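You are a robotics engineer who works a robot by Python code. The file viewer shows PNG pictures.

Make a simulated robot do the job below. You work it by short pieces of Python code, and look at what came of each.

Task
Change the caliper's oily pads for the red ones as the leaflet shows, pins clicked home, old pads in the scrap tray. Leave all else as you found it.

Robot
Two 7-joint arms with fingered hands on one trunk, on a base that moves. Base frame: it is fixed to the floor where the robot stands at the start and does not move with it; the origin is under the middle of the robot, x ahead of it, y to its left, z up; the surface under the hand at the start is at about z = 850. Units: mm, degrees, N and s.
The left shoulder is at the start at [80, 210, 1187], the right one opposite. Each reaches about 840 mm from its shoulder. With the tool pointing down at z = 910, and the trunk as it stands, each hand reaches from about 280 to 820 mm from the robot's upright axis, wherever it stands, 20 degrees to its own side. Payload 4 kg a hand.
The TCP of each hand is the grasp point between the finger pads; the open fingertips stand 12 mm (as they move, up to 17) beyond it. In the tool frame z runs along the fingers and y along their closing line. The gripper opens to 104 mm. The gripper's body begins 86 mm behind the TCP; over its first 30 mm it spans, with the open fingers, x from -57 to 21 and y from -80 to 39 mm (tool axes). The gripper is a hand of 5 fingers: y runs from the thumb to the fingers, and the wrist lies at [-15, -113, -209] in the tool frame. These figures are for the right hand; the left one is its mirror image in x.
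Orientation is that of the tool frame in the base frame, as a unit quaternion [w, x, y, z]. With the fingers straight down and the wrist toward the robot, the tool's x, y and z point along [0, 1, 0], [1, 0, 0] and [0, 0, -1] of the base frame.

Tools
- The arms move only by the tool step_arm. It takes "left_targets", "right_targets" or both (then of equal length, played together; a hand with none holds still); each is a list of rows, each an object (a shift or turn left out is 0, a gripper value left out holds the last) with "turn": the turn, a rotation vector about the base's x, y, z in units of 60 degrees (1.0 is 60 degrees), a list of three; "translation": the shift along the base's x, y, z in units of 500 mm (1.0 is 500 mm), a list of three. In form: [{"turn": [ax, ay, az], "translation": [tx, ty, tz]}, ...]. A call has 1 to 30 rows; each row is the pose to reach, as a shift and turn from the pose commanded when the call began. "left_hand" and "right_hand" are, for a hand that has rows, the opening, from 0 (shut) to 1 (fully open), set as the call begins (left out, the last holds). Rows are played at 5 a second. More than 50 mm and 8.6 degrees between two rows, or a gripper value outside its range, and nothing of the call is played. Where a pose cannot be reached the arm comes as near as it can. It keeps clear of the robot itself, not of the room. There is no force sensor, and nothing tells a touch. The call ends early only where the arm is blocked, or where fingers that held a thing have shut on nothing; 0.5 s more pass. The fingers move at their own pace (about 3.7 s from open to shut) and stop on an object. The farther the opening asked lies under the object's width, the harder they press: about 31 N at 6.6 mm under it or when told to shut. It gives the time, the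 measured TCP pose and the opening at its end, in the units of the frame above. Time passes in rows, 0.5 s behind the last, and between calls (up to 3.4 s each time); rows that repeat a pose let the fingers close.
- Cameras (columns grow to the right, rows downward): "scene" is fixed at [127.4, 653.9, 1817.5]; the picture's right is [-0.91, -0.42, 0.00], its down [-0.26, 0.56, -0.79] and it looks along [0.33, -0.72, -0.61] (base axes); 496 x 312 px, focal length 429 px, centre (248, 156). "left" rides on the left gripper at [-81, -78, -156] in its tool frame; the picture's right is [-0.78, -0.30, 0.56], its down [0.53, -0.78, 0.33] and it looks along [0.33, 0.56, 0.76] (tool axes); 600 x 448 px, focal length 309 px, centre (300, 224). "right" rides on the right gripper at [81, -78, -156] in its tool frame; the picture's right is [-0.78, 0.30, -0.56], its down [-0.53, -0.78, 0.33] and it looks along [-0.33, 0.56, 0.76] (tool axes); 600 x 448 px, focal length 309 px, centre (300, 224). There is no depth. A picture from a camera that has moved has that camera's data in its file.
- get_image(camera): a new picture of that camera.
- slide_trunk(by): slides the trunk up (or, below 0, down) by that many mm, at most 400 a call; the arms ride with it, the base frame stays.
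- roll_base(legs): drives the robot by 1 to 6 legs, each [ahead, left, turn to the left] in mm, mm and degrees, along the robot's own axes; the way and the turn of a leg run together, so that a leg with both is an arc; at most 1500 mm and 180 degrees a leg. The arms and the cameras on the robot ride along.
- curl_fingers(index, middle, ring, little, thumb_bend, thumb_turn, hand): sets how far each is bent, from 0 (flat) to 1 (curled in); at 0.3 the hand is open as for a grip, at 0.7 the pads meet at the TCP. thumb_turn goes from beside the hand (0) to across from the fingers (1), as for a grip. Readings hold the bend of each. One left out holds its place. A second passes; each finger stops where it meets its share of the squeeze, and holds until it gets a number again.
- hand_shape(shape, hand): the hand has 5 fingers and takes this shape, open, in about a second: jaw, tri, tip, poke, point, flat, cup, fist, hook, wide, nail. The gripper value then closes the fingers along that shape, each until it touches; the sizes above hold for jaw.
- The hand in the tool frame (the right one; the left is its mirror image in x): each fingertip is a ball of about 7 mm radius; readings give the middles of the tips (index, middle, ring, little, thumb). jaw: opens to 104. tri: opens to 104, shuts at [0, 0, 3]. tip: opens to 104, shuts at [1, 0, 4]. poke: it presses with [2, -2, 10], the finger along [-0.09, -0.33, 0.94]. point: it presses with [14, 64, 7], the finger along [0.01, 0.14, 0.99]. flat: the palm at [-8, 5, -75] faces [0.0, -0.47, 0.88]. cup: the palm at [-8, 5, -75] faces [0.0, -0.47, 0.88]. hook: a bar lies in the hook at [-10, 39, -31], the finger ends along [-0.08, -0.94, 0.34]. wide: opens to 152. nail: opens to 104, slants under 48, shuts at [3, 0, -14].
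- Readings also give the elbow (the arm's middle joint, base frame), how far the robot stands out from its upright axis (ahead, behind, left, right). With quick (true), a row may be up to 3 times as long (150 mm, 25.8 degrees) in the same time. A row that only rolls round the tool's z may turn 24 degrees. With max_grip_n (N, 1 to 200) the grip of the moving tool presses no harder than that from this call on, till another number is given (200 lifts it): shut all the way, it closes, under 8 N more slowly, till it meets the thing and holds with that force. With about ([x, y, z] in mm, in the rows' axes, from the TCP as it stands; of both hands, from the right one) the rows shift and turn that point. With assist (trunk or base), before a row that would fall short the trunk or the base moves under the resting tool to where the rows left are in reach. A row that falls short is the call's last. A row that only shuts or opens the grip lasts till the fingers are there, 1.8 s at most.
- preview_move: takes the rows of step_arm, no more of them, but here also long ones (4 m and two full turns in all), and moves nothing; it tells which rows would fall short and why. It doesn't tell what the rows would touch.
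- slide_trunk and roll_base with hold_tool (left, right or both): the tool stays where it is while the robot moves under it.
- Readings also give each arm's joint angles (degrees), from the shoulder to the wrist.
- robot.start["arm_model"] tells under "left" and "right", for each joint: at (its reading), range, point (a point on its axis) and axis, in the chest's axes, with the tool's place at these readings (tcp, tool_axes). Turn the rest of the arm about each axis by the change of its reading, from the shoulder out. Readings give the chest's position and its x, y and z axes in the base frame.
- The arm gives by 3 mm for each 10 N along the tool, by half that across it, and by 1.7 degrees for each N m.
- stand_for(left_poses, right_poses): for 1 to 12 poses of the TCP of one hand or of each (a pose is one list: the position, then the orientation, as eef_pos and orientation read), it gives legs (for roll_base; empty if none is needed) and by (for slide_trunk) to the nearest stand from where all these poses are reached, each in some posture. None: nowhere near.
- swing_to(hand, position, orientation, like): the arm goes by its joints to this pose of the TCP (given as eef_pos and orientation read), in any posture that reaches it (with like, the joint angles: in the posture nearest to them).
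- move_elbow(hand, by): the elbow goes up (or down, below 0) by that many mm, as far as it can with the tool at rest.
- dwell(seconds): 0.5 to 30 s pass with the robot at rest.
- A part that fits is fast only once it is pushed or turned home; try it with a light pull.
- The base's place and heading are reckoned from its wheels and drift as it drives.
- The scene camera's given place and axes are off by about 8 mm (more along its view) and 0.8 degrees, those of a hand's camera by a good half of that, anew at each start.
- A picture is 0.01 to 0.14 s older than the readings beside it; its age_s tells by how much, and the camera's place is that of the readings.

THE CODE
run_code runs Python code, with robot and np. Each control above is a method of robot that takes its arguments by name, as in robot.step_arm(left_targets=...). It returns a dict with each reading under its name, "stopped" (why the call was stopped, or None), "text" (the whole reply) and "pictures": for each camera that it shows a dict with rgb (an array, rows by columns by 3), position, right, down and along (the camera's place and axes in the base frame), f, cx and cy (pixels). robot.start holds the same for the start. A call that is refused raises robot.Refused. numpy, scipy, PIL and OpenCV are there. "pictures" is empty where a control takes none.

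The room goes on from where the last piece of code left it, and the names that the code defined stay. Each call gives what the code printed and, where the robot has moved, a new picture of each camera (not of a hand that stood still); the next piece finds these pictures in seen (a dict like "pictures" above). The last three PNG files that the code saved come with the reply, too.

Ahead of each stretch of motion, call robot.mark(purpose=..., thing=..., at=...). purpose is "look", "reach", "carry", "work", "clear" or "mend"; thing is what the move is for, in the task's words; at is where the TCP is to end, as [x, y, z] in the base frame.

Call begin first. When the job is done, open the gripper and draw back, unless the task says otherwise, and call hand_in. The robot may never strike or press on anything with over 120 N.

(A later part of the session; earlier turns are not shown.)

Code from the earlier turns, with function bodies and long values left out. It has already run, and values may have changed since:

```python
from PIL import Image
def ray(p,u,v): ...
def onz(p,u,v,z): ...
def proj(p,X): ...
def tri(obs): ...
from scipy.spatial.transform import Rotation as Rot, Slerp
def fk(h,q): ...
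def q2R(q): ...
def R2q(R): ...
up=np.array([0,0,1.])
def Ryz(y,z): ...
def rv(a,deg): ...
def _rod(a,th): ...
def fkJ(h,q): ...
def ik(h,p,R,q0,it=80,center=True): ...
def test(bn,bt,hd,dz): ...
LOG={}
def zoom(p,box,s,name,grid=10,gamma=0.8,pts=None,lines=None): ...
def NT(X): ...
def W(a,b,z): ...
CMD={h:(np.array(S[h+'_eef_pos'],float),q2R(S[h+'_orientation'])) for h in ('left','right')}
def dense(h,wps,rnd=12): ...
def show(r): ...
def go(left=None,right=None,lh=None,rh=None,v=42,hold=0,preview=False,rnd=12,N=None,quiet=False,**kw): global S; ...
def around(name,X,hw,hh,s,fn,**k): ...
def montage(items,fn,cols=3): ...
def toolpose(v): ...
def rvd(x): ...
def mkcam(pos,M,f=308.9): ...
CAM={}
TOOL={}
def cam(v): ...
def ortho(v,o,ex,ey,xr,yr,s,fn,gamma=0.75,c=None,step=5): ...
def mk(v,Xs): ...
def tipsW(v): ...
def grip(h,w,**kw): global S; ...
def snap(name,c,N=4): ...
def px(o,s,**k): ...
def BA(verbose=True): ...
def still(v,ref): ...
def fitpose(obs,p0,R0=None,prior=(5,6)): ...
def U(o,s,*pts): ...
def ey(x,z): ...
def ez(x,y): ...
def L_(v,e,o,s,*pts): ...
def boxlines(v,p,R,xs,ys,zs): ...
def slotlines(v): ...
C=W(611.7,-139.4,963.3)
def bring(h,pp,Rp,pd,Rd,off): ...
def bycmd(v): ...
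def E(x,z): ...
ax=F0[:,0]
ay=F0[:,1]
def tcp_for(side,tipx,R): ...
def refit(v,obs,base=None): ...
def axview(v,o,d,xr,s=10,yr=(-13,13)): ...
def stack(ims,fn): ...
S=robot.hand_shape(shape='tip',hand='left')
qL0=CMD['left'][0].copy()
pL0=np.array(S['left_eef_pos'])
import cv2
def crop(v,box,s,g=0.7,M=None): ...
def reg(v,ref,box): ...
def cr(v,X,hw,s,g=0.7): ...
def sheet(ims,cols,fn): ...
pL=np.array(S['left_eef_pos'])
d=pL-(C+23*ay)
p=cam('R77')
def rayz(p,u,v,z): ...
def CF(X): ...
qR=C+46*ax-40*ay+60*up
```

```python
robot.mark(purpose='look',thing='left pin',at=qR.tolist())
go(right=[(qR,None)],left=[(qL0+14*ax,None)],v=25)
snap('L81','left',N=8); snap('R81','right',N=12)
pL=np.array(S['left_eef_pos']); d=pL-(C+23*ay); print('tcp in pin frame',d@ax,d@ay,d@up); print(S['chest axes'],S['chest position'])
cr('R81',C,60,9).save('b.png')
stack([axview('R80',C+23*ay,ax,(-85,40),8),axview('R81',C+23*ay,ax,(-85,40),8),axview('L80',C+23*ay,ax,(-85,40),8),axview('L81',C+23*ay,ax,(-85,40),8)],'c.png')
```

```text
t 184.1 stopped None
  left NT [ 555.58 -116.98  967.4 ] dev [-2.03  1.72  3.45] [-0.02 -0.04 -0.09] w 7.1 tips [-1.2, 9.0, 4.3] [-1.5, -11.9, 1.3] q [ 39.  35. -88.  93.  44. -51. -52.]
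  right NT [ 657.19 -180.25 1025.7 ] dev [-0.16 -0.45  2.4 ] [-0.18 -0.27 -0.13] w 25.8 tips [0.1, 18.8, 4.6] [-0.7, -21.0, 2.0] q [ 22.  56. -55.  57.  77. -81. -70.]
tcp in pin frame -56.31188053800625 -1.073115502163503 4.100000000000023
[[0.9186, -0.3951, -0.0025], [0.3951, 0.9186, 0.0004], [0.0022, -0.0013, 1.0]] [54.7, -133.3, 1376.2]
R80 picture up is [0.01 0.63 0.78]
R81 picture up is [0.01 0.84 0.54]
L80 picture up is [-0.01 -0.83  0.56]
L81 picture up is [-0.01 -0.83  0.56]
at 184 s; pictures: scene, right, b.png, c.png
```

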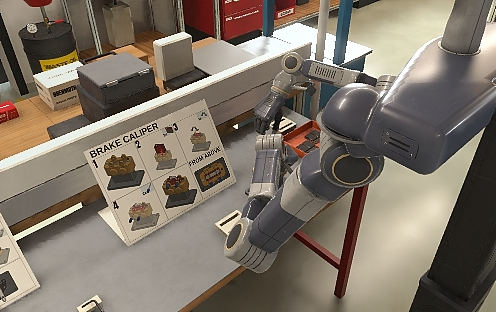

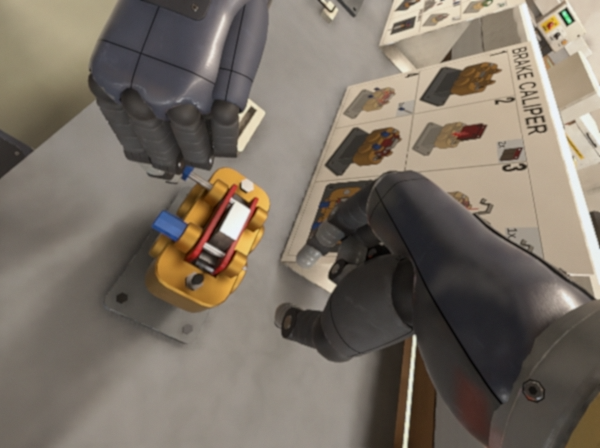

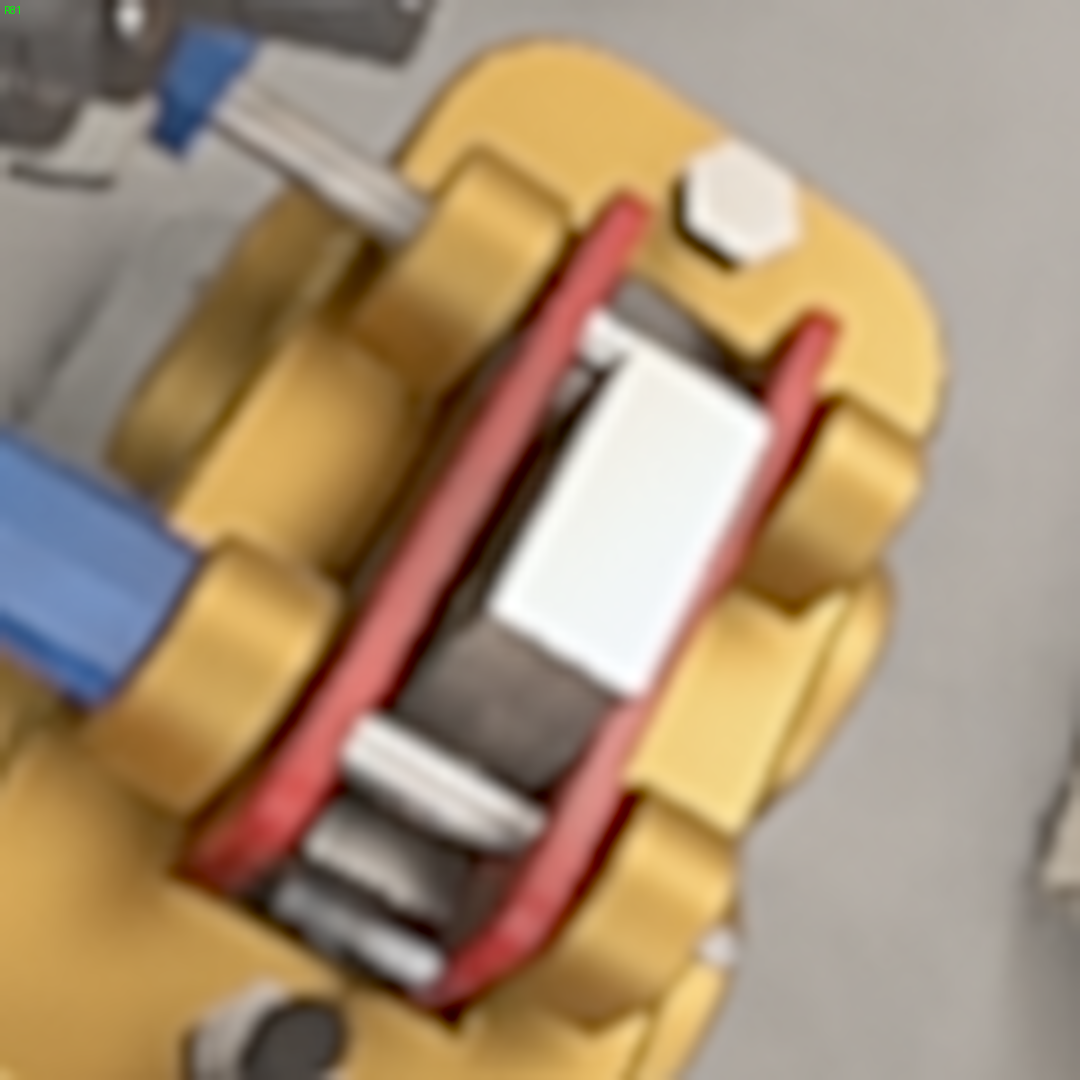

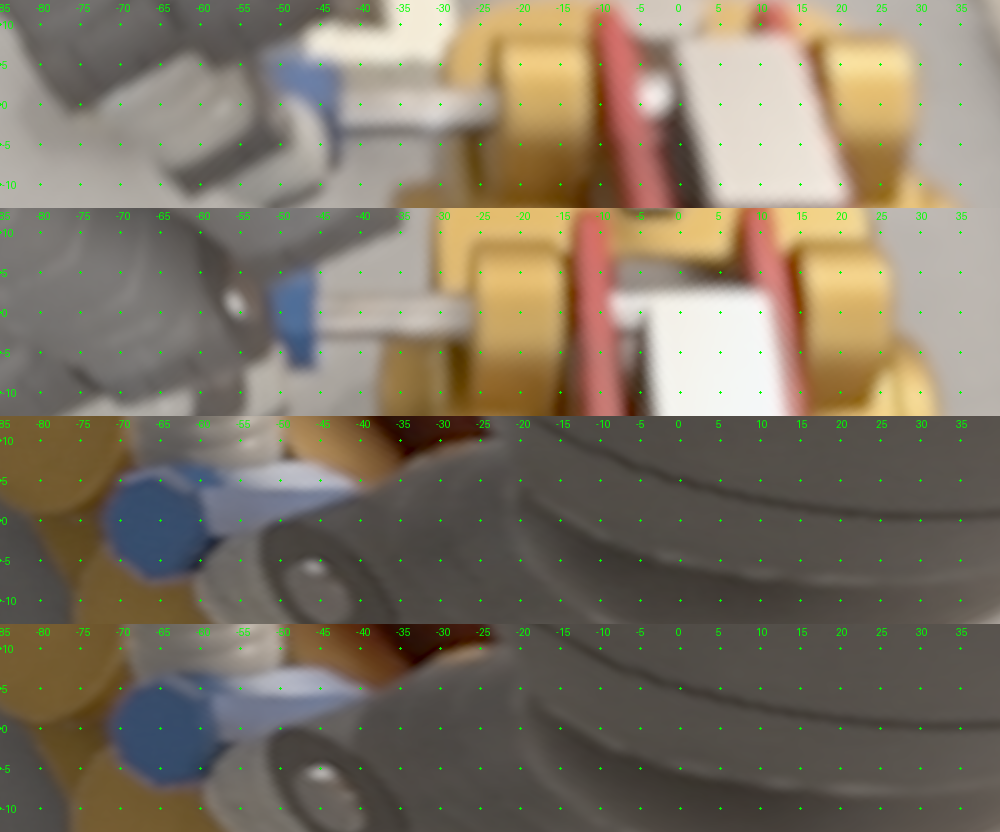

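```python
from scipy.optimize import least_squares
views=['L74','L76','L77','L79','L80','L81','L72','L73']
def gray(v): 
    g=cv2.cvtColor(np.clip(np.asarray(LOG[v]['rgb']),0,255).astype(np.uint8),cv2.COLOR_RGB2GRAY)
    g=cv2.resize(g,None,fx=2,fy=2,interpolation=cv2.INTER_CUBIC).astype(np.float32)
    return np.clip(g*110/g[:,700:].mean(),0,255).astype(np.uint8)
def BA(views,ref='L81'):
    g0=gray(ref)
    m=np.ones(g0.shape,np.uint8)*255
    cv2.fillPoly(m,[np.array([(0,0),(200,0),(420,230),(470,360),(660,520),(670,630),(560,750),(380,720),(200,896),(0,896)])],0)
    P0=cv2.goodFeaturesToTrack(g0,150,0.004,10,mask=m,blockSize=7)
    obs={};ok=np.ones(len(P0),bool)
    for v in views:
        g=gray(v);P,st,e=cv2.calcOpticalFlowPyrLK(g0,g,P0,None,winSize=(19,19),maxLevel=4)
        B,st2,e=cv2.calcOpticalFlowPyrLK(g,g0,P,None,winSize=(19,19),maxLevel=4)
        good=(st[:,0]==1)&(np.linalg.norm(B-P0,axis=2)[:,0]<0.5)
        obs[v]=((P[:,0]+0.5)/2,good)
    cnt=sum(o[1].astype(int) for o in obs.values());ok=cnt>=len(views)-1
    Rc={v:np.c_[LOG[v]['right'],LOG[v]['down'],LOG[v]['along']] for v in views}
    Rc={v:Rot.from_matrix(R_).as_matrix() for v,R_ in Rc.items()}
    Mc=np.array([[-0.78,-0.30,0.56],[0.53,-0.78,0.33],[0.33,0.56,0.76]]);Mc=Rot.from_matrix(Mc).as_matrix()
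    tc=Mc@np.array([81,78,156.])
    T0={v:np.array(LOG[v]['position'])+Rc[v]@tc for v in views}
    uv0=obs[ref][0][ok];d0=np.c_[(uv0-[300,224])/309,np.ones(len(uv0))]
    nv=len(views)
    def poses(x):
        o={}
        for i,v in enumerate(views):
            R_=Rot.from_rotvec(np.radians(x[6*i+3:6*i+6])).as_matrix()@Rc[v];T=T0[v]+x[6*i:6*i+3];o[v]=(R_,T-R_@tc,T)
        return o
    def res(x):
        o=poses(x);w=x[6*nv:]/1000;r=[]
        D=d0@o[ref][0].T
        for v in views:
            if v==ref: continue
            Q=(D+w[:,None]*(o[ref][1]-o[v][1]))@o[v][0]
            r.append((((Q[:,:2]/Q[:,2:])*309+[300,224]-obs[v][0][ok])*obs[v][1][ok][:,None]/0.2).ravel())
        r.append((x[:6*nv].reshape(-1,6)/[.5,.5,.5,.15,.15,.15]).ravel());r.append((x[6*nv:]-2)/10)
        return np.concatenate(r)
    s=least_squares(res,np.r_[np.zeros(6*nv),np.ones(len(uv0))*2],loss='soft_l1',max_nfev=60)
    s=least_squares(res,s.x,loss='cauchy',max_nfev=40)
    print(len(uv0),'pts; median res px',np.median(np.abs(s.fun))*0.2,'near pts',(s.x[6*nv:]>2.8).sum())
    o=poses(s.x)
    for v in views:
        T=o[v][2];dv=T-LOG[v]['cmd'];print(v,'tcp',np.round(CF(T-23*ay),2),'read',CF(T0[v]-23*ay),'dev',np.round([dv@ax,dv@ay,dv@up],2))
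    return o
o=BA(views)
for v in views:
    R_,pc,T=o[v];q_=dict(LOG[v]);q_.update(position=pc,right=R_[:,0],down=R_[:,1],along=R_[:,2]);LOG[v+'b']=q_
ortho('R81',C+8*up,ax,ay,(-32,32),(-42,42),12,'a.png',gamma=0.8)
ortho('L1',C+8*up,ax,ay,(-32,32),(-42,42),12,'b.png',gamma=0.8)
```

```text
88 pts; median res px 0.09183176720655695 near pts 35
L74 tcp [-57.4  -1.5   8.9] read [-57.2  -1.2   8.9] dev [-1.11  2.31  2.31]
L76 tcp [-68.5  -0.6   3.7] read [-68.1  -0.7   3.8] dev [-0.19  2.14  3.07]
L77 tcp [-68.4  -0.9   4.3] read [-69.1  -1.6   4.1] dev [-0.12  1.83  3.61]
L79 tcp [-53.7  -2.8   5.9] read [-53.8  -3.2   6. ] dev [-9.44  0.02  5.23]
L80 tcp [-53.6  -2.3   5.8] read [-53.7  -1.8   5. ] dev [-8.32 -2.17  7.52]
L81 tcp [-55.2  -2.    5.6] read [-55.   -1.8   6.2] dev [-0.89  0.79  4.93]
L72 tcp [-62.8  -2.2  10. ] read [-64.   -2.3  10.7] dev [-1.04  1.7   3.42]
L73 tcp [-59.4  -2.1   9. ] read [-59.5  -2.2   8.5] dev [-3.18  1.78  2.44]
at 184 s; pictures: a.png, b.png
```

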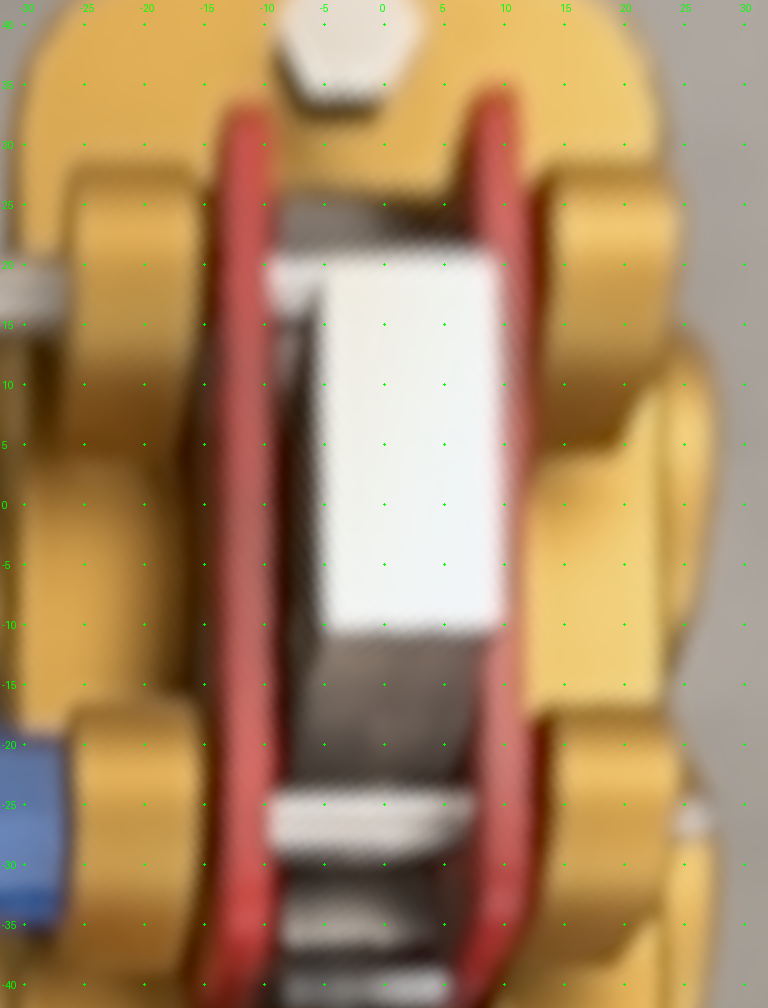

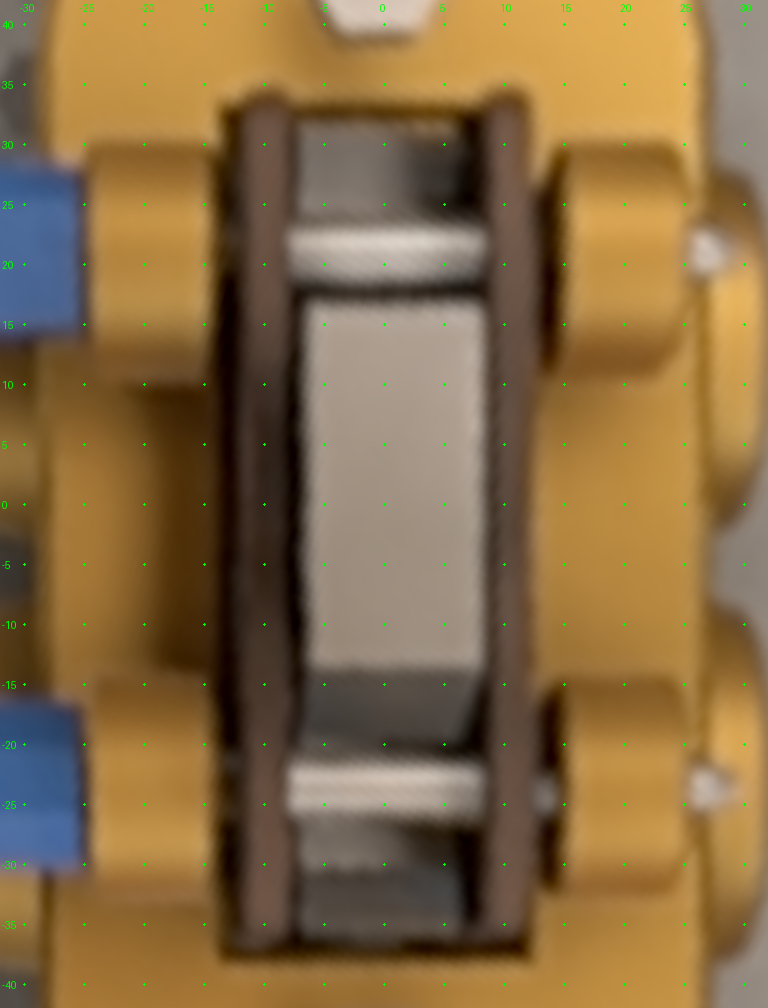

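```python
robot.mark(purpose='work',thing='left pin',at=(pL0+33*ax).tolist())
go(left=[(qL0+16*ax-1.7*ay+1.9*up,None),(qL0+25*ax-2.0*ay+0.8*up,None)],N=6,rnd=1)
snap('L82','left',N=8); snap('R82','right',N=8); still('R82','R81')
pL=np.array(S['left_eef_pos']); print('tcp in pin frame',CF(pL-23*ay)); print(S['chest axes'],S['chest position'])
cr('R82',C,60,9).save('b.png')
around('L82',C+23*ay-46*ax,90,70,6,'a.png')
stack([axview('R81',C+23*ay,ax,(-85,40),8),axview('R82',C+23*ay,ax,(-85,40),8),axview('L81',C+23*ay,ax,(-85,40),8),axview('L82',C+23*ay,ax,(-85,40),8)],'c.png')
```

```text
t 185.6 stopped None
  left NT [ 559.39 -117.74  968.3 ] dev [-9.2   3.06  3.55] [ 0.19  0.58 -0.51] w 7.2 tips [-1.8, 9.1, 4.0] [-3.5, -12.2, 1.5] q [ 37.  36. -86.  91.  46. -51. -52.]
  right NT [ 656.78 -178.79 1025.1 ] dev [-0.57  1.01  1.8 ] [ 0.07 -0.34 -0.13] w 25.8 tips [0.1, 18.8, 4.6] [-0.7, -21.0, 2.0] q [ 22.  56. -55.  56.  77. -81. -70.]
Traceback (most recent call last):
  File "code91", line 3, in <module>
    snap('L82','left',N=8); snap('R82','right',N=8); still('R82','R81')
                                                     ~~~~~^^^^^^^^^^^^^
  File "code26", line 5, in still
    CAM[v]=CAM[ref];TOOL[v]=TOOL[ref]
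           ~~~^^^^^
KeyError: 'R81'
at 186 s; pictures: scene
```

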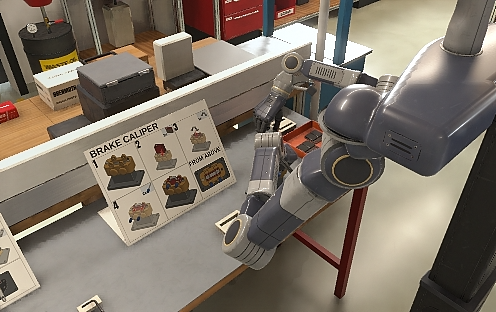

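```python
CAM['R81']=cam('R81');TOOL['R81']=toolpose('R81');still('R82','R81')
pL=np.array(S['left_eef_pos']); print('tcp in pin frame',CF(pL-23*ay)); print(S['chest axes'],S['chest position'])
box=(165,160,275,280)
sheet([crop('R81',box,7),crop('R82',box,7,M=reg('R82','R81',(150,260,240,320)))],2,'b.png')
around('L82',C+23*ay-46*ax,90,70,6,'a.png')
stack([axview('R81',C+23*ay,ax,(-85,40),8),axview('R82',C+23*ay,ax,(-85,40),8),axview('L81',C+23*ay,ax,(-85,40),8),axview('L82',C+23*ay,ax,(-85,40),8)],'c.png')
o=BA(['L74','L76','L77','L79','L80','L81','L82'])
for v in ('R57','R58','R59','R60','R61'):
    if 'cmd' in LOG[v]:
        T=toolpose(v)[0];d=T-LOG[v]['cmd'];print(v,CF(T+23*ay),np.round([d@ax,d@ay,d@up],1))
```

```text
tcp in pin frame [-52.5  -1.8   5. ]
[[0.9187, -0.395, -0.0001], [0.395, 0.9187, -0.0003], [0.0002, 0.0002, 1.0]] [52.9, -129.3, 1374.3]
R82 0.9903649353265488 [1.51 1.86]
a.png origin (np.int64(219), np.int64(222)) scale 6
R81 picture up is [0.01 0.84 0.54]
R82 picture up is [0.01 0.84 0.54]
L81 picture up is [-0.01 -0.83  0.56]
L82 picture up is [-0.01 -0.84  0.54]
105 pts; median res px 0.08649354970214063 near pts 38
L74 tcp [-57.3  -1.6   8.9] read [-57.2  -1.2   8.9] dev [-1.04  2.21  2.41]
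L76 tcp [-68.4  -0.7   3.8] read [-68.1  -0.7   3.8] dev [-0.16  2.04  3.12]
L77 tcp [-68.4  -1.1   4.3] read [-69.1  -1.6   4.1] dev [-0.1   1.71  3.69]
L79 tcp [-53.6  -2.9   6. ] read [-53.8  -3.2   6. ] dev [-9.36 -0.09  5.3 ]
L80 tcp [-53.5  -2.5   5.8] read [-53.7  -1.8   5. ] dev [-8.27 -2.29  7.58]
L81 tcp [-55.1  -2.1   5.7] read [-55.   -1.8   6.2] dev [-0.83  0.68  5.  ]
L82 tcp [-51.9  -3.4   6.6] read [-51.8  -4.8   7.5] dev [-8.59  1.36  5.14]
R57 [-101.7   -0.4    5.2] [-0.8  0.2  1.8]
R58 [-65.1  -0.1   4. ] [-2.2  0.3  0.6]
R59 [-35.7   0.1   4.7] [-3.7  0.5  1. ]
R60 [-34.2   1.5   4.7] [-9.2  1.9  0.9]
R61 [-37.9  -0.8   4.2] [ 0.5 -0.4  0.5]
at 186 s; pictures: b.png, a.png, c.png
```

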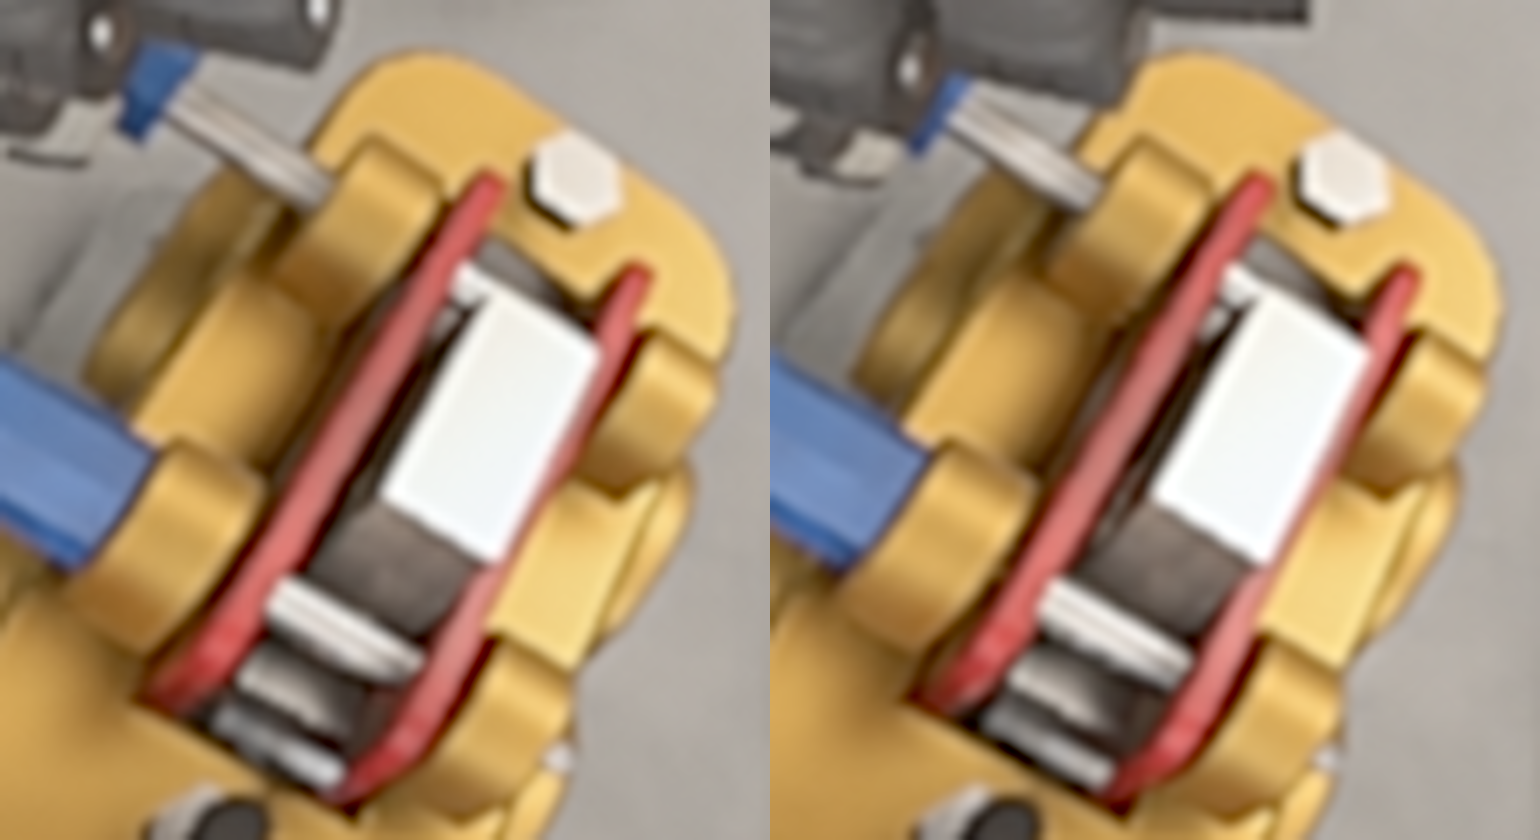

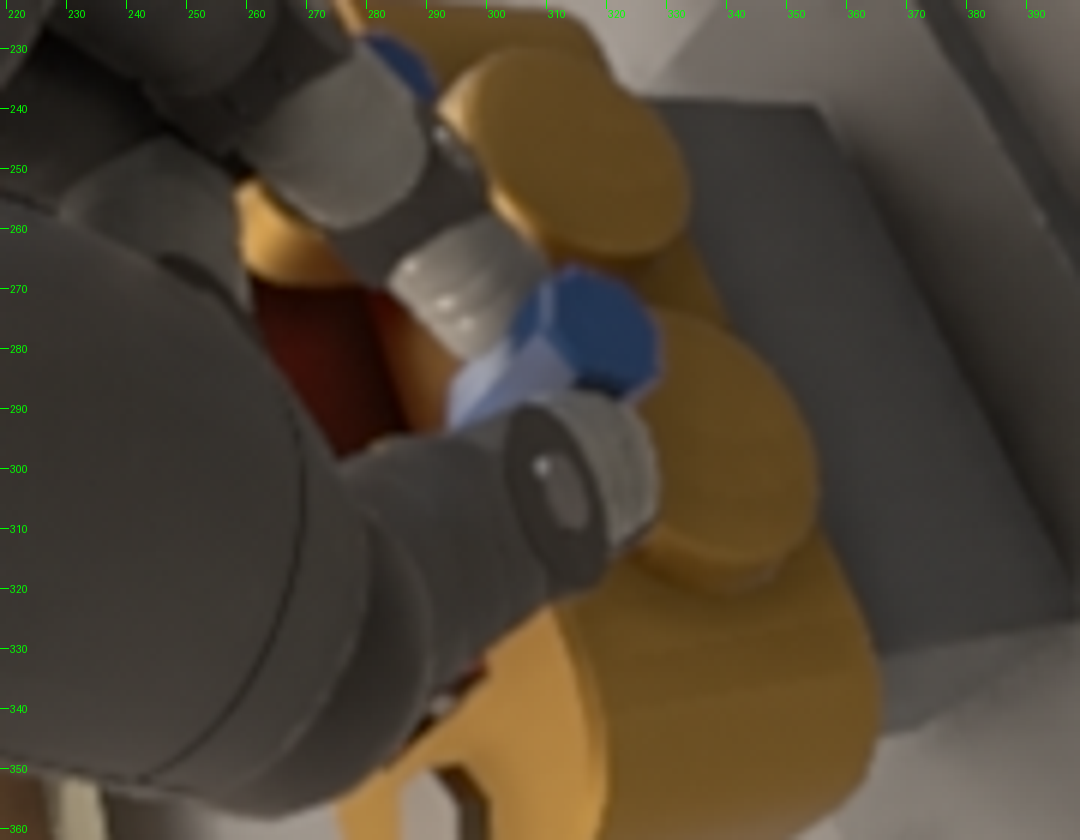

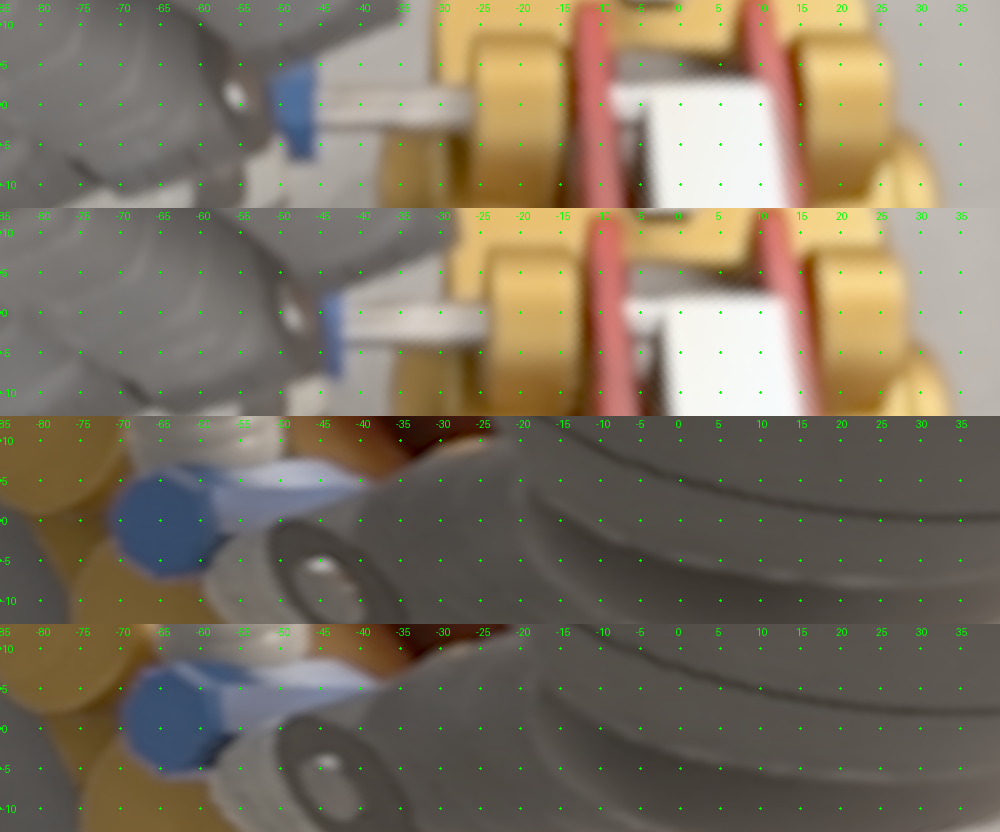

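```python
go(left=[(qL0+27*ax-1.6*ay+3.4*up,None)],N=4)
snap('L83','left',N=8); snap('R83','right',N=8); still('R83','R81')
pL=np.array(S['left_eef_pos']); print('tcp in pin frame',CF(pL-23*ay)); print(S['chest axes'],S['chest position'])
sheet([crop('R82',box,7),crop('R83',box,7,M=reg('R83','R82',(150,260,240,320)))],2,'b.png')
around('L83',C+23*ay-46*ax,90,70,6,'a.png')
stack([axview('R82',C+23*ay,ax,(-85,40),8),axview('R83',C+23*ay,ax,(-85,40),8),axview('L82',C+23*ay,ax,(-85,40),8),axview('L83',C+23*ay,ax,(-85,40),8)],'c.png')
o=BA(['L74','L76','L77','L79','L81','L82','L83'])
```

```text
t 186.5 stopped None
  left NT [ 563.54 -117.26  969.3 ] dev [-7.05  3.16  1.95] [ 0.29  0.51 -0.34] w 7.2 tips [-1.8, 9.1, 4.0] [-3.5, -12.2, 1.5] q [ 36.  37. -85.  91.  47. -51. -52.]
  right NT [ 658.06 -179.22 1024.7 ] dev [0.71 0.58 1.4 ] [ 0.07 -0.34 -0.13] w 25.8 tips [0.1, 18.8, 4.6] [-0.7, -21.0, 2.0] q [ 22.  56. -55.  56.  77. -81. -70.]
tcp in pin frame [-48.4  -1.3   6. ]
[[0.9186, -0.3951, -0.0008], [0.3951, 0.9186, 0.0], [0.0007, -0.0004, 1.0]] [52.4, -130.4, 1374.6]
R83 0.9930687228473174 [-0.54 -1.08]
a.png origin (np.int64(221), np.int64(217)) scale 6
R82 picture up is [0.01 0.84 0.54]
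R83 picture up is [0.01 0.84 0.54]
L82 picture up is [-0.01 -0.84  0.54]
L83 picture up is [-0.01 -0.84  0.55]
102 pts; median res px 0.0880159545660888 near pts 38
L74 tcp [-57.1  -1.7   9.1] read [-57.2  -1.2   8.9] dev [-0.86  2.15  2.61]
L76 tcp [-68.7  -0.9   3.8] read [-68.1  -0.7   3.8] dev [-0.39  1.9   3.13]
L77 tcp [-68.6  -1.2   4.3] read [-69.1  -1.6   4.1] dev [-0.31  1.56  3.67]
L79 tcp [-53.5  -3.    6. ] read [-53.8  -3.2   6. ] dev [-9.22 -0.24  5.36]
L81 tcp [-55.   -2.2   5.7] read [-55.   -1.8   6.2] dev [-0.75  0.54  5.  ]
L82 tcp [-51.7  -3.6   6.6] read [-51.8  -4.8   7.5] dev [-8.4   1.2   5.19]
L83 tcp [-48.   -3.7   7.1] read [-47.7  -3.6   7. ] dev [-6.69  0.68  3.01]
at 187 s; pictures: scene, left, b.png, a.png, c.png
```

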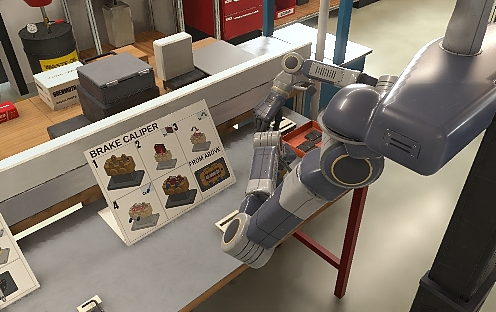

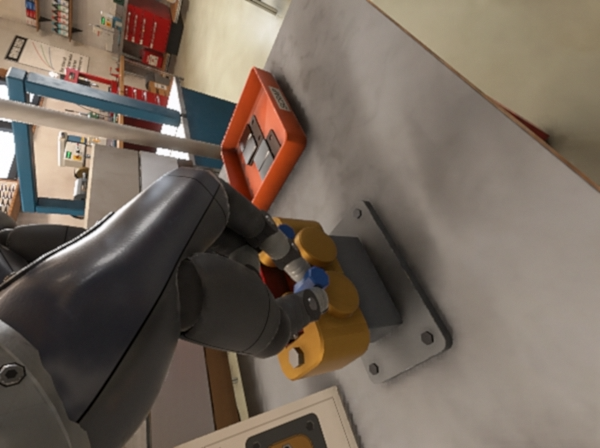

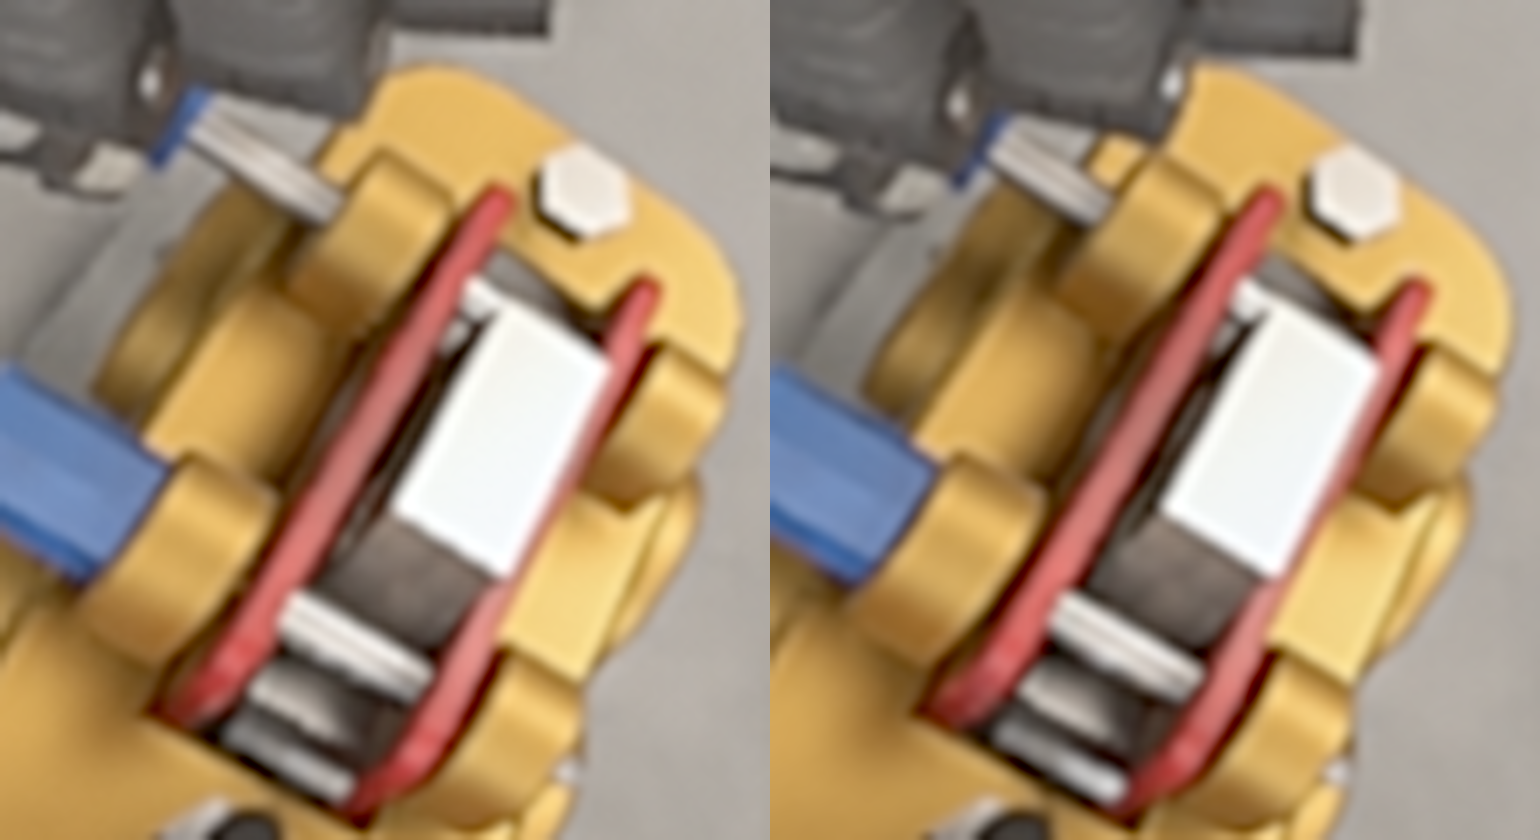

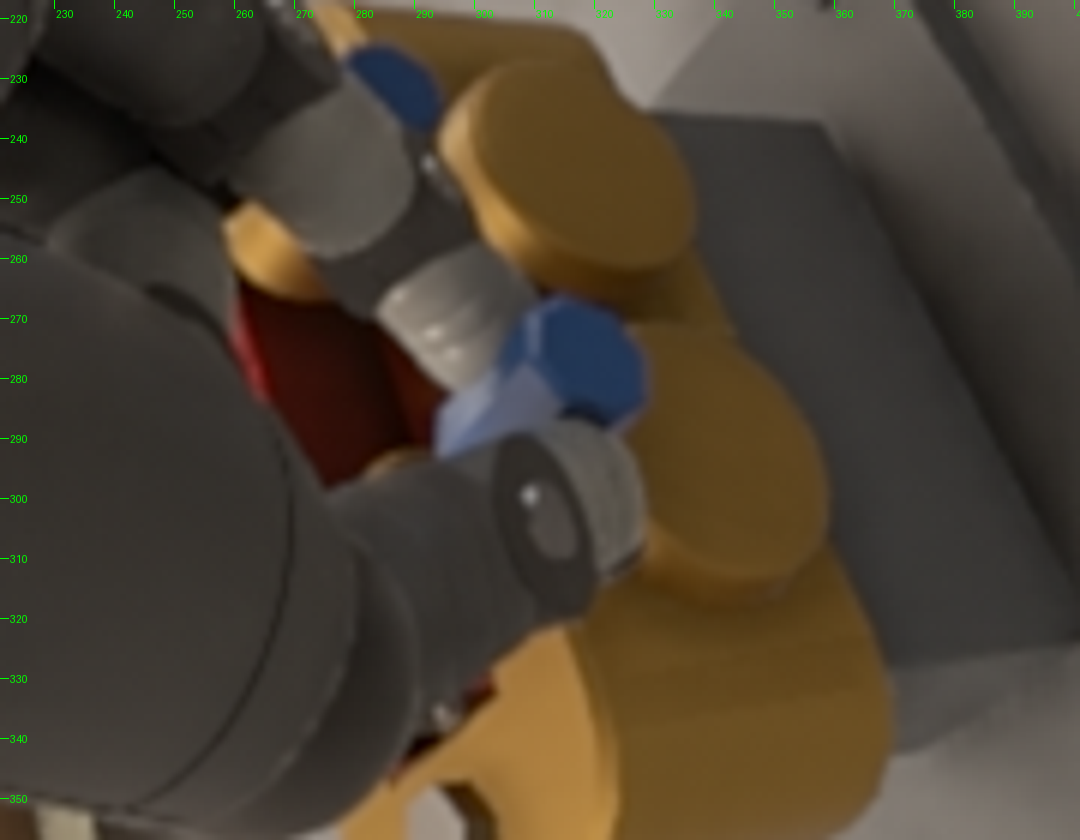

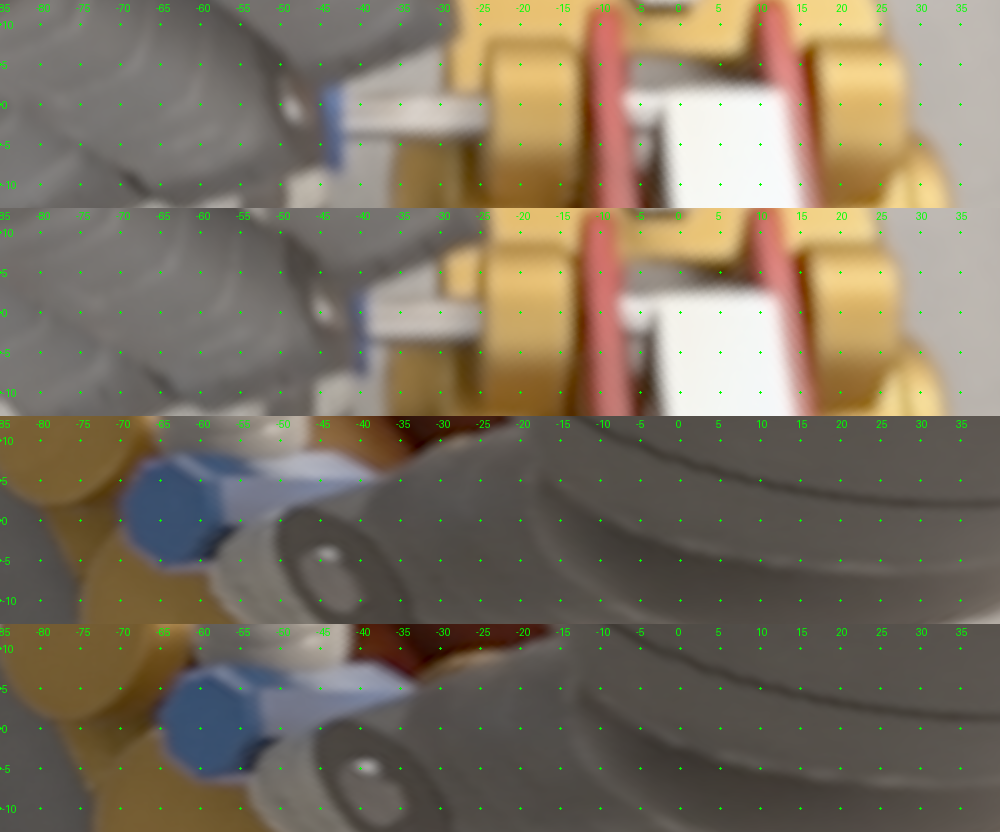

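```python
go(left=[(qL0+44.5*ax-1.6*ay+3.0*up,None)],v=4)
snap('L84','left',N=8); snap('R84','right',N=8); still('R84','R81')
pL=np.array(S['left_eef_pos']); print('tcp in pin frame',CF(pL-23*ay)); print(S['chest axes'],S['chest position'])
box=(175,160,285,280)
sheet([crop('R83',box,7),crop('R84',box,7,M=reg('R84','R83',(150,260,240,320)))],2,'b.png')
around('L84',C+23*ay-36*ax,90,70,6,'a.png')
stack([axview('R84',C+23*ay,ax,(-85,40),8),axview('R84',C-23*ay,ax,(-85,40),8),axview('L4',C+23*ay,ax,(-85,40),8),axview('L84',C+23*ay,ax,(-85,40),8)],'c.png')
```

```text
t 188.0 stopped None
  left NT [ 577.8 -117.   970.8] dev [-10.29   3.57   3.85] [ 0.16  0.82 -0.6 ] w 7.2 tips [-1.3, 8.7, 3.2] [-5.3, -12.2, 1.9] q [ 34.  39. -83.  87.  50. -51. -54.]
  right NT [ 654.72 -179.57 1024.9 ] dev [-2.63  0.23  1.6 ] [ 0.07 -0.34 -0.13] w 25.8 tips [0.1, 18.8, 4.6] [-0.7, -21.0, 2.0] q [ 22.  56. -55.  56.  77. -81. -70.]
tcp in pin frame [-34.1  -0.9   7.5]
[[0.9187, -0.395, 0.0003], [0.395, 0.9187, -0.0002], [-0.0002, 0.0003, 1.0]] [50.4, -130.4, 1374.9]
R84 0.9913743626032575 [1.02 1.29]
a.png origin (np.int64(223), np.int64(212)) scale 6
R84 picture up is [0.01 0.84 0.54]
R84 picture up is [0.01 0.92 0.4 ]
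L4 picture up is [-0.01 -0.83  0.56]
L84 picture up is [-0.01 -0.84  0.55]
at 188 s; pictures: scene, left, b.png, a.png, c.png
```

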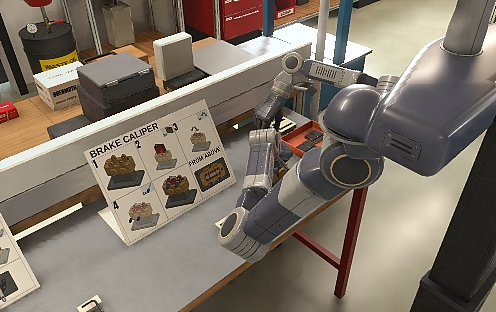

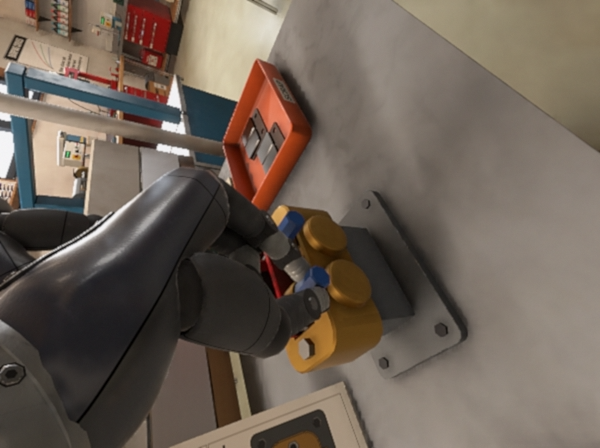

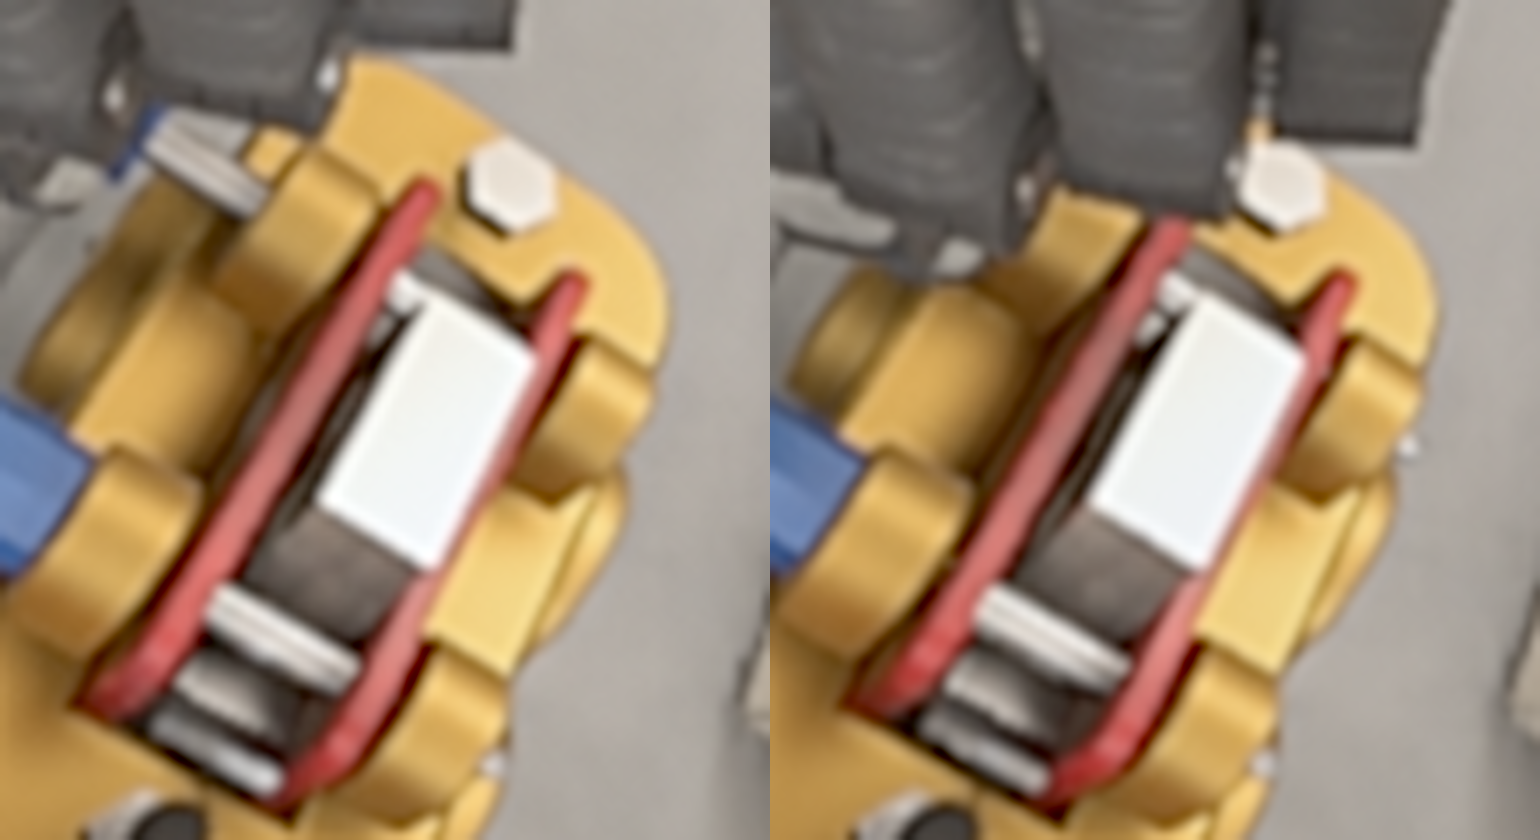

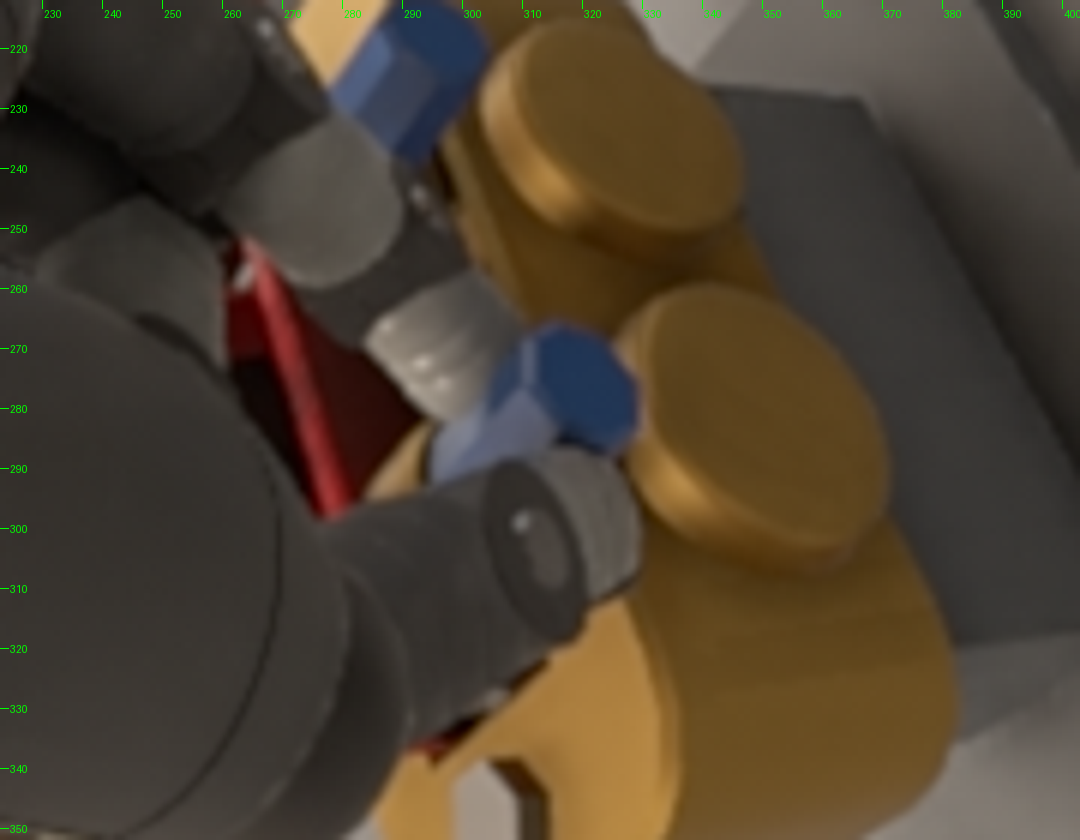

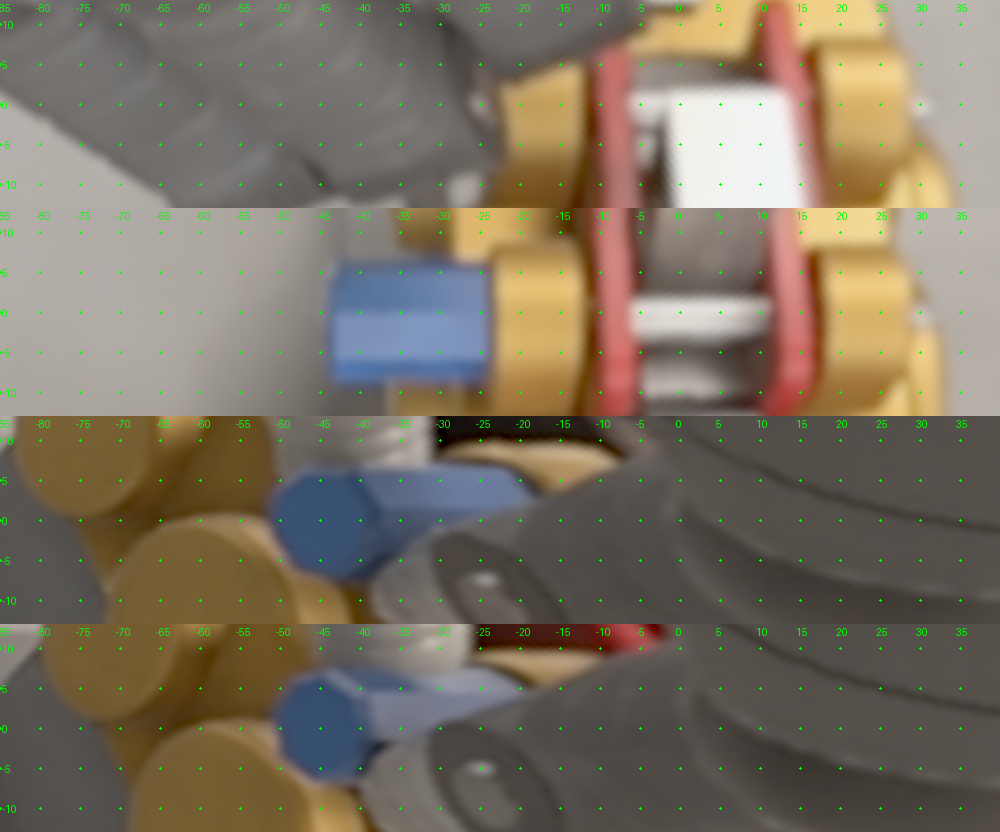

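```python
for v in ('L3','L4','L5'): LOG[v].setdefault('cmd',np.zeros(3))
def cmp(views,ref,show):
    o=BA(views,ref=ref)
    # put the refined poses in the calibrated frame of L4
    c4=cam('L4');R4=np.c_[c4['right'],c4['down'],c4['along']]
    A=R4@o['L4'][0].T
    ims=[];ims2=[]
    for v in show:
        R_=A@o[v][0];pc=c4['position']+A@(o[v][1]-o['L4'][1])
        c=dict(c4);c.update(position=pc,right=R_[:,0],down=R_[:,1],along=R_[:,2])
        if v!='L4': CAM[v]=c
        ims.append(axview(v,C+23*ay,ax,(-62,-8),12,(-11,13)));ims.append(axview(v,C-23*ay,ax,(-62,-8),12,(-11,13)))
    sheet(ims,2,'a.png')
cmp(['L3','L4','L5','L77','L81','L83','L84'],'L84',['L3','L4','L84'])
stack([axview('R84',C+23*ay,ax,(10,40),24,(-9,9)),axview('R84',C-23*ay,ax,(10,40),24,(-9,9))],'b.png')
```

```text
55 pts; median res px 0.0849690643027543 near pts 31
L3 tcp [-34.7  -1.8   4.1] read [-34.3  -1.7   3. ] dev [ 0.69 -0.16  1.26]
L4 tcp [-34.8  -1.5   4.1] read [-34.3  -1.2   3.1] dev [ 578.09 -112.54  967.36]
L5 tcp [-47.5  -0.3   4. ] read [-48.2   0.7   4.6] dev [ 565.44 -111.36  967.32]
L77 tcp [-69.4  -0.7   4. ] read [-69.1  -1.6   4.1] dev [-1.16  2.1   3.36]
L81 tcp [-55.   -1.8   5.3] read [-55.   -1.8   6.2] dev [-0.77  0.96  4.66]
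L83 tcp [-47.6  -3.4   6.9] read [-47.7  -3.6   7. ] dev [-6.28  1.02  2.82]
L84 tcp [-33.   -3.    7.3] read [-33.3  -2.8   6.6] dev [-9.24  1.38  3.61]
L3 picture up is [-0.01 -0.83  0.56]
L3 picture up is [-0.01 -0.67  0.74]
L4 picture up is [-0.01 -0.83  0.56]
L4 picture up is [-0.01 -0.67  0.74]
L84 picture up is [-0.01 -0.84  0.55]
L84 picture up is [-0.01 -0.69  0.73]
R84 picture up is [0.01 0.84 0.54]
R84 picture up is [0.01 0.92 0.4 ]
at 188 s; pictures: a.png, b.png
```

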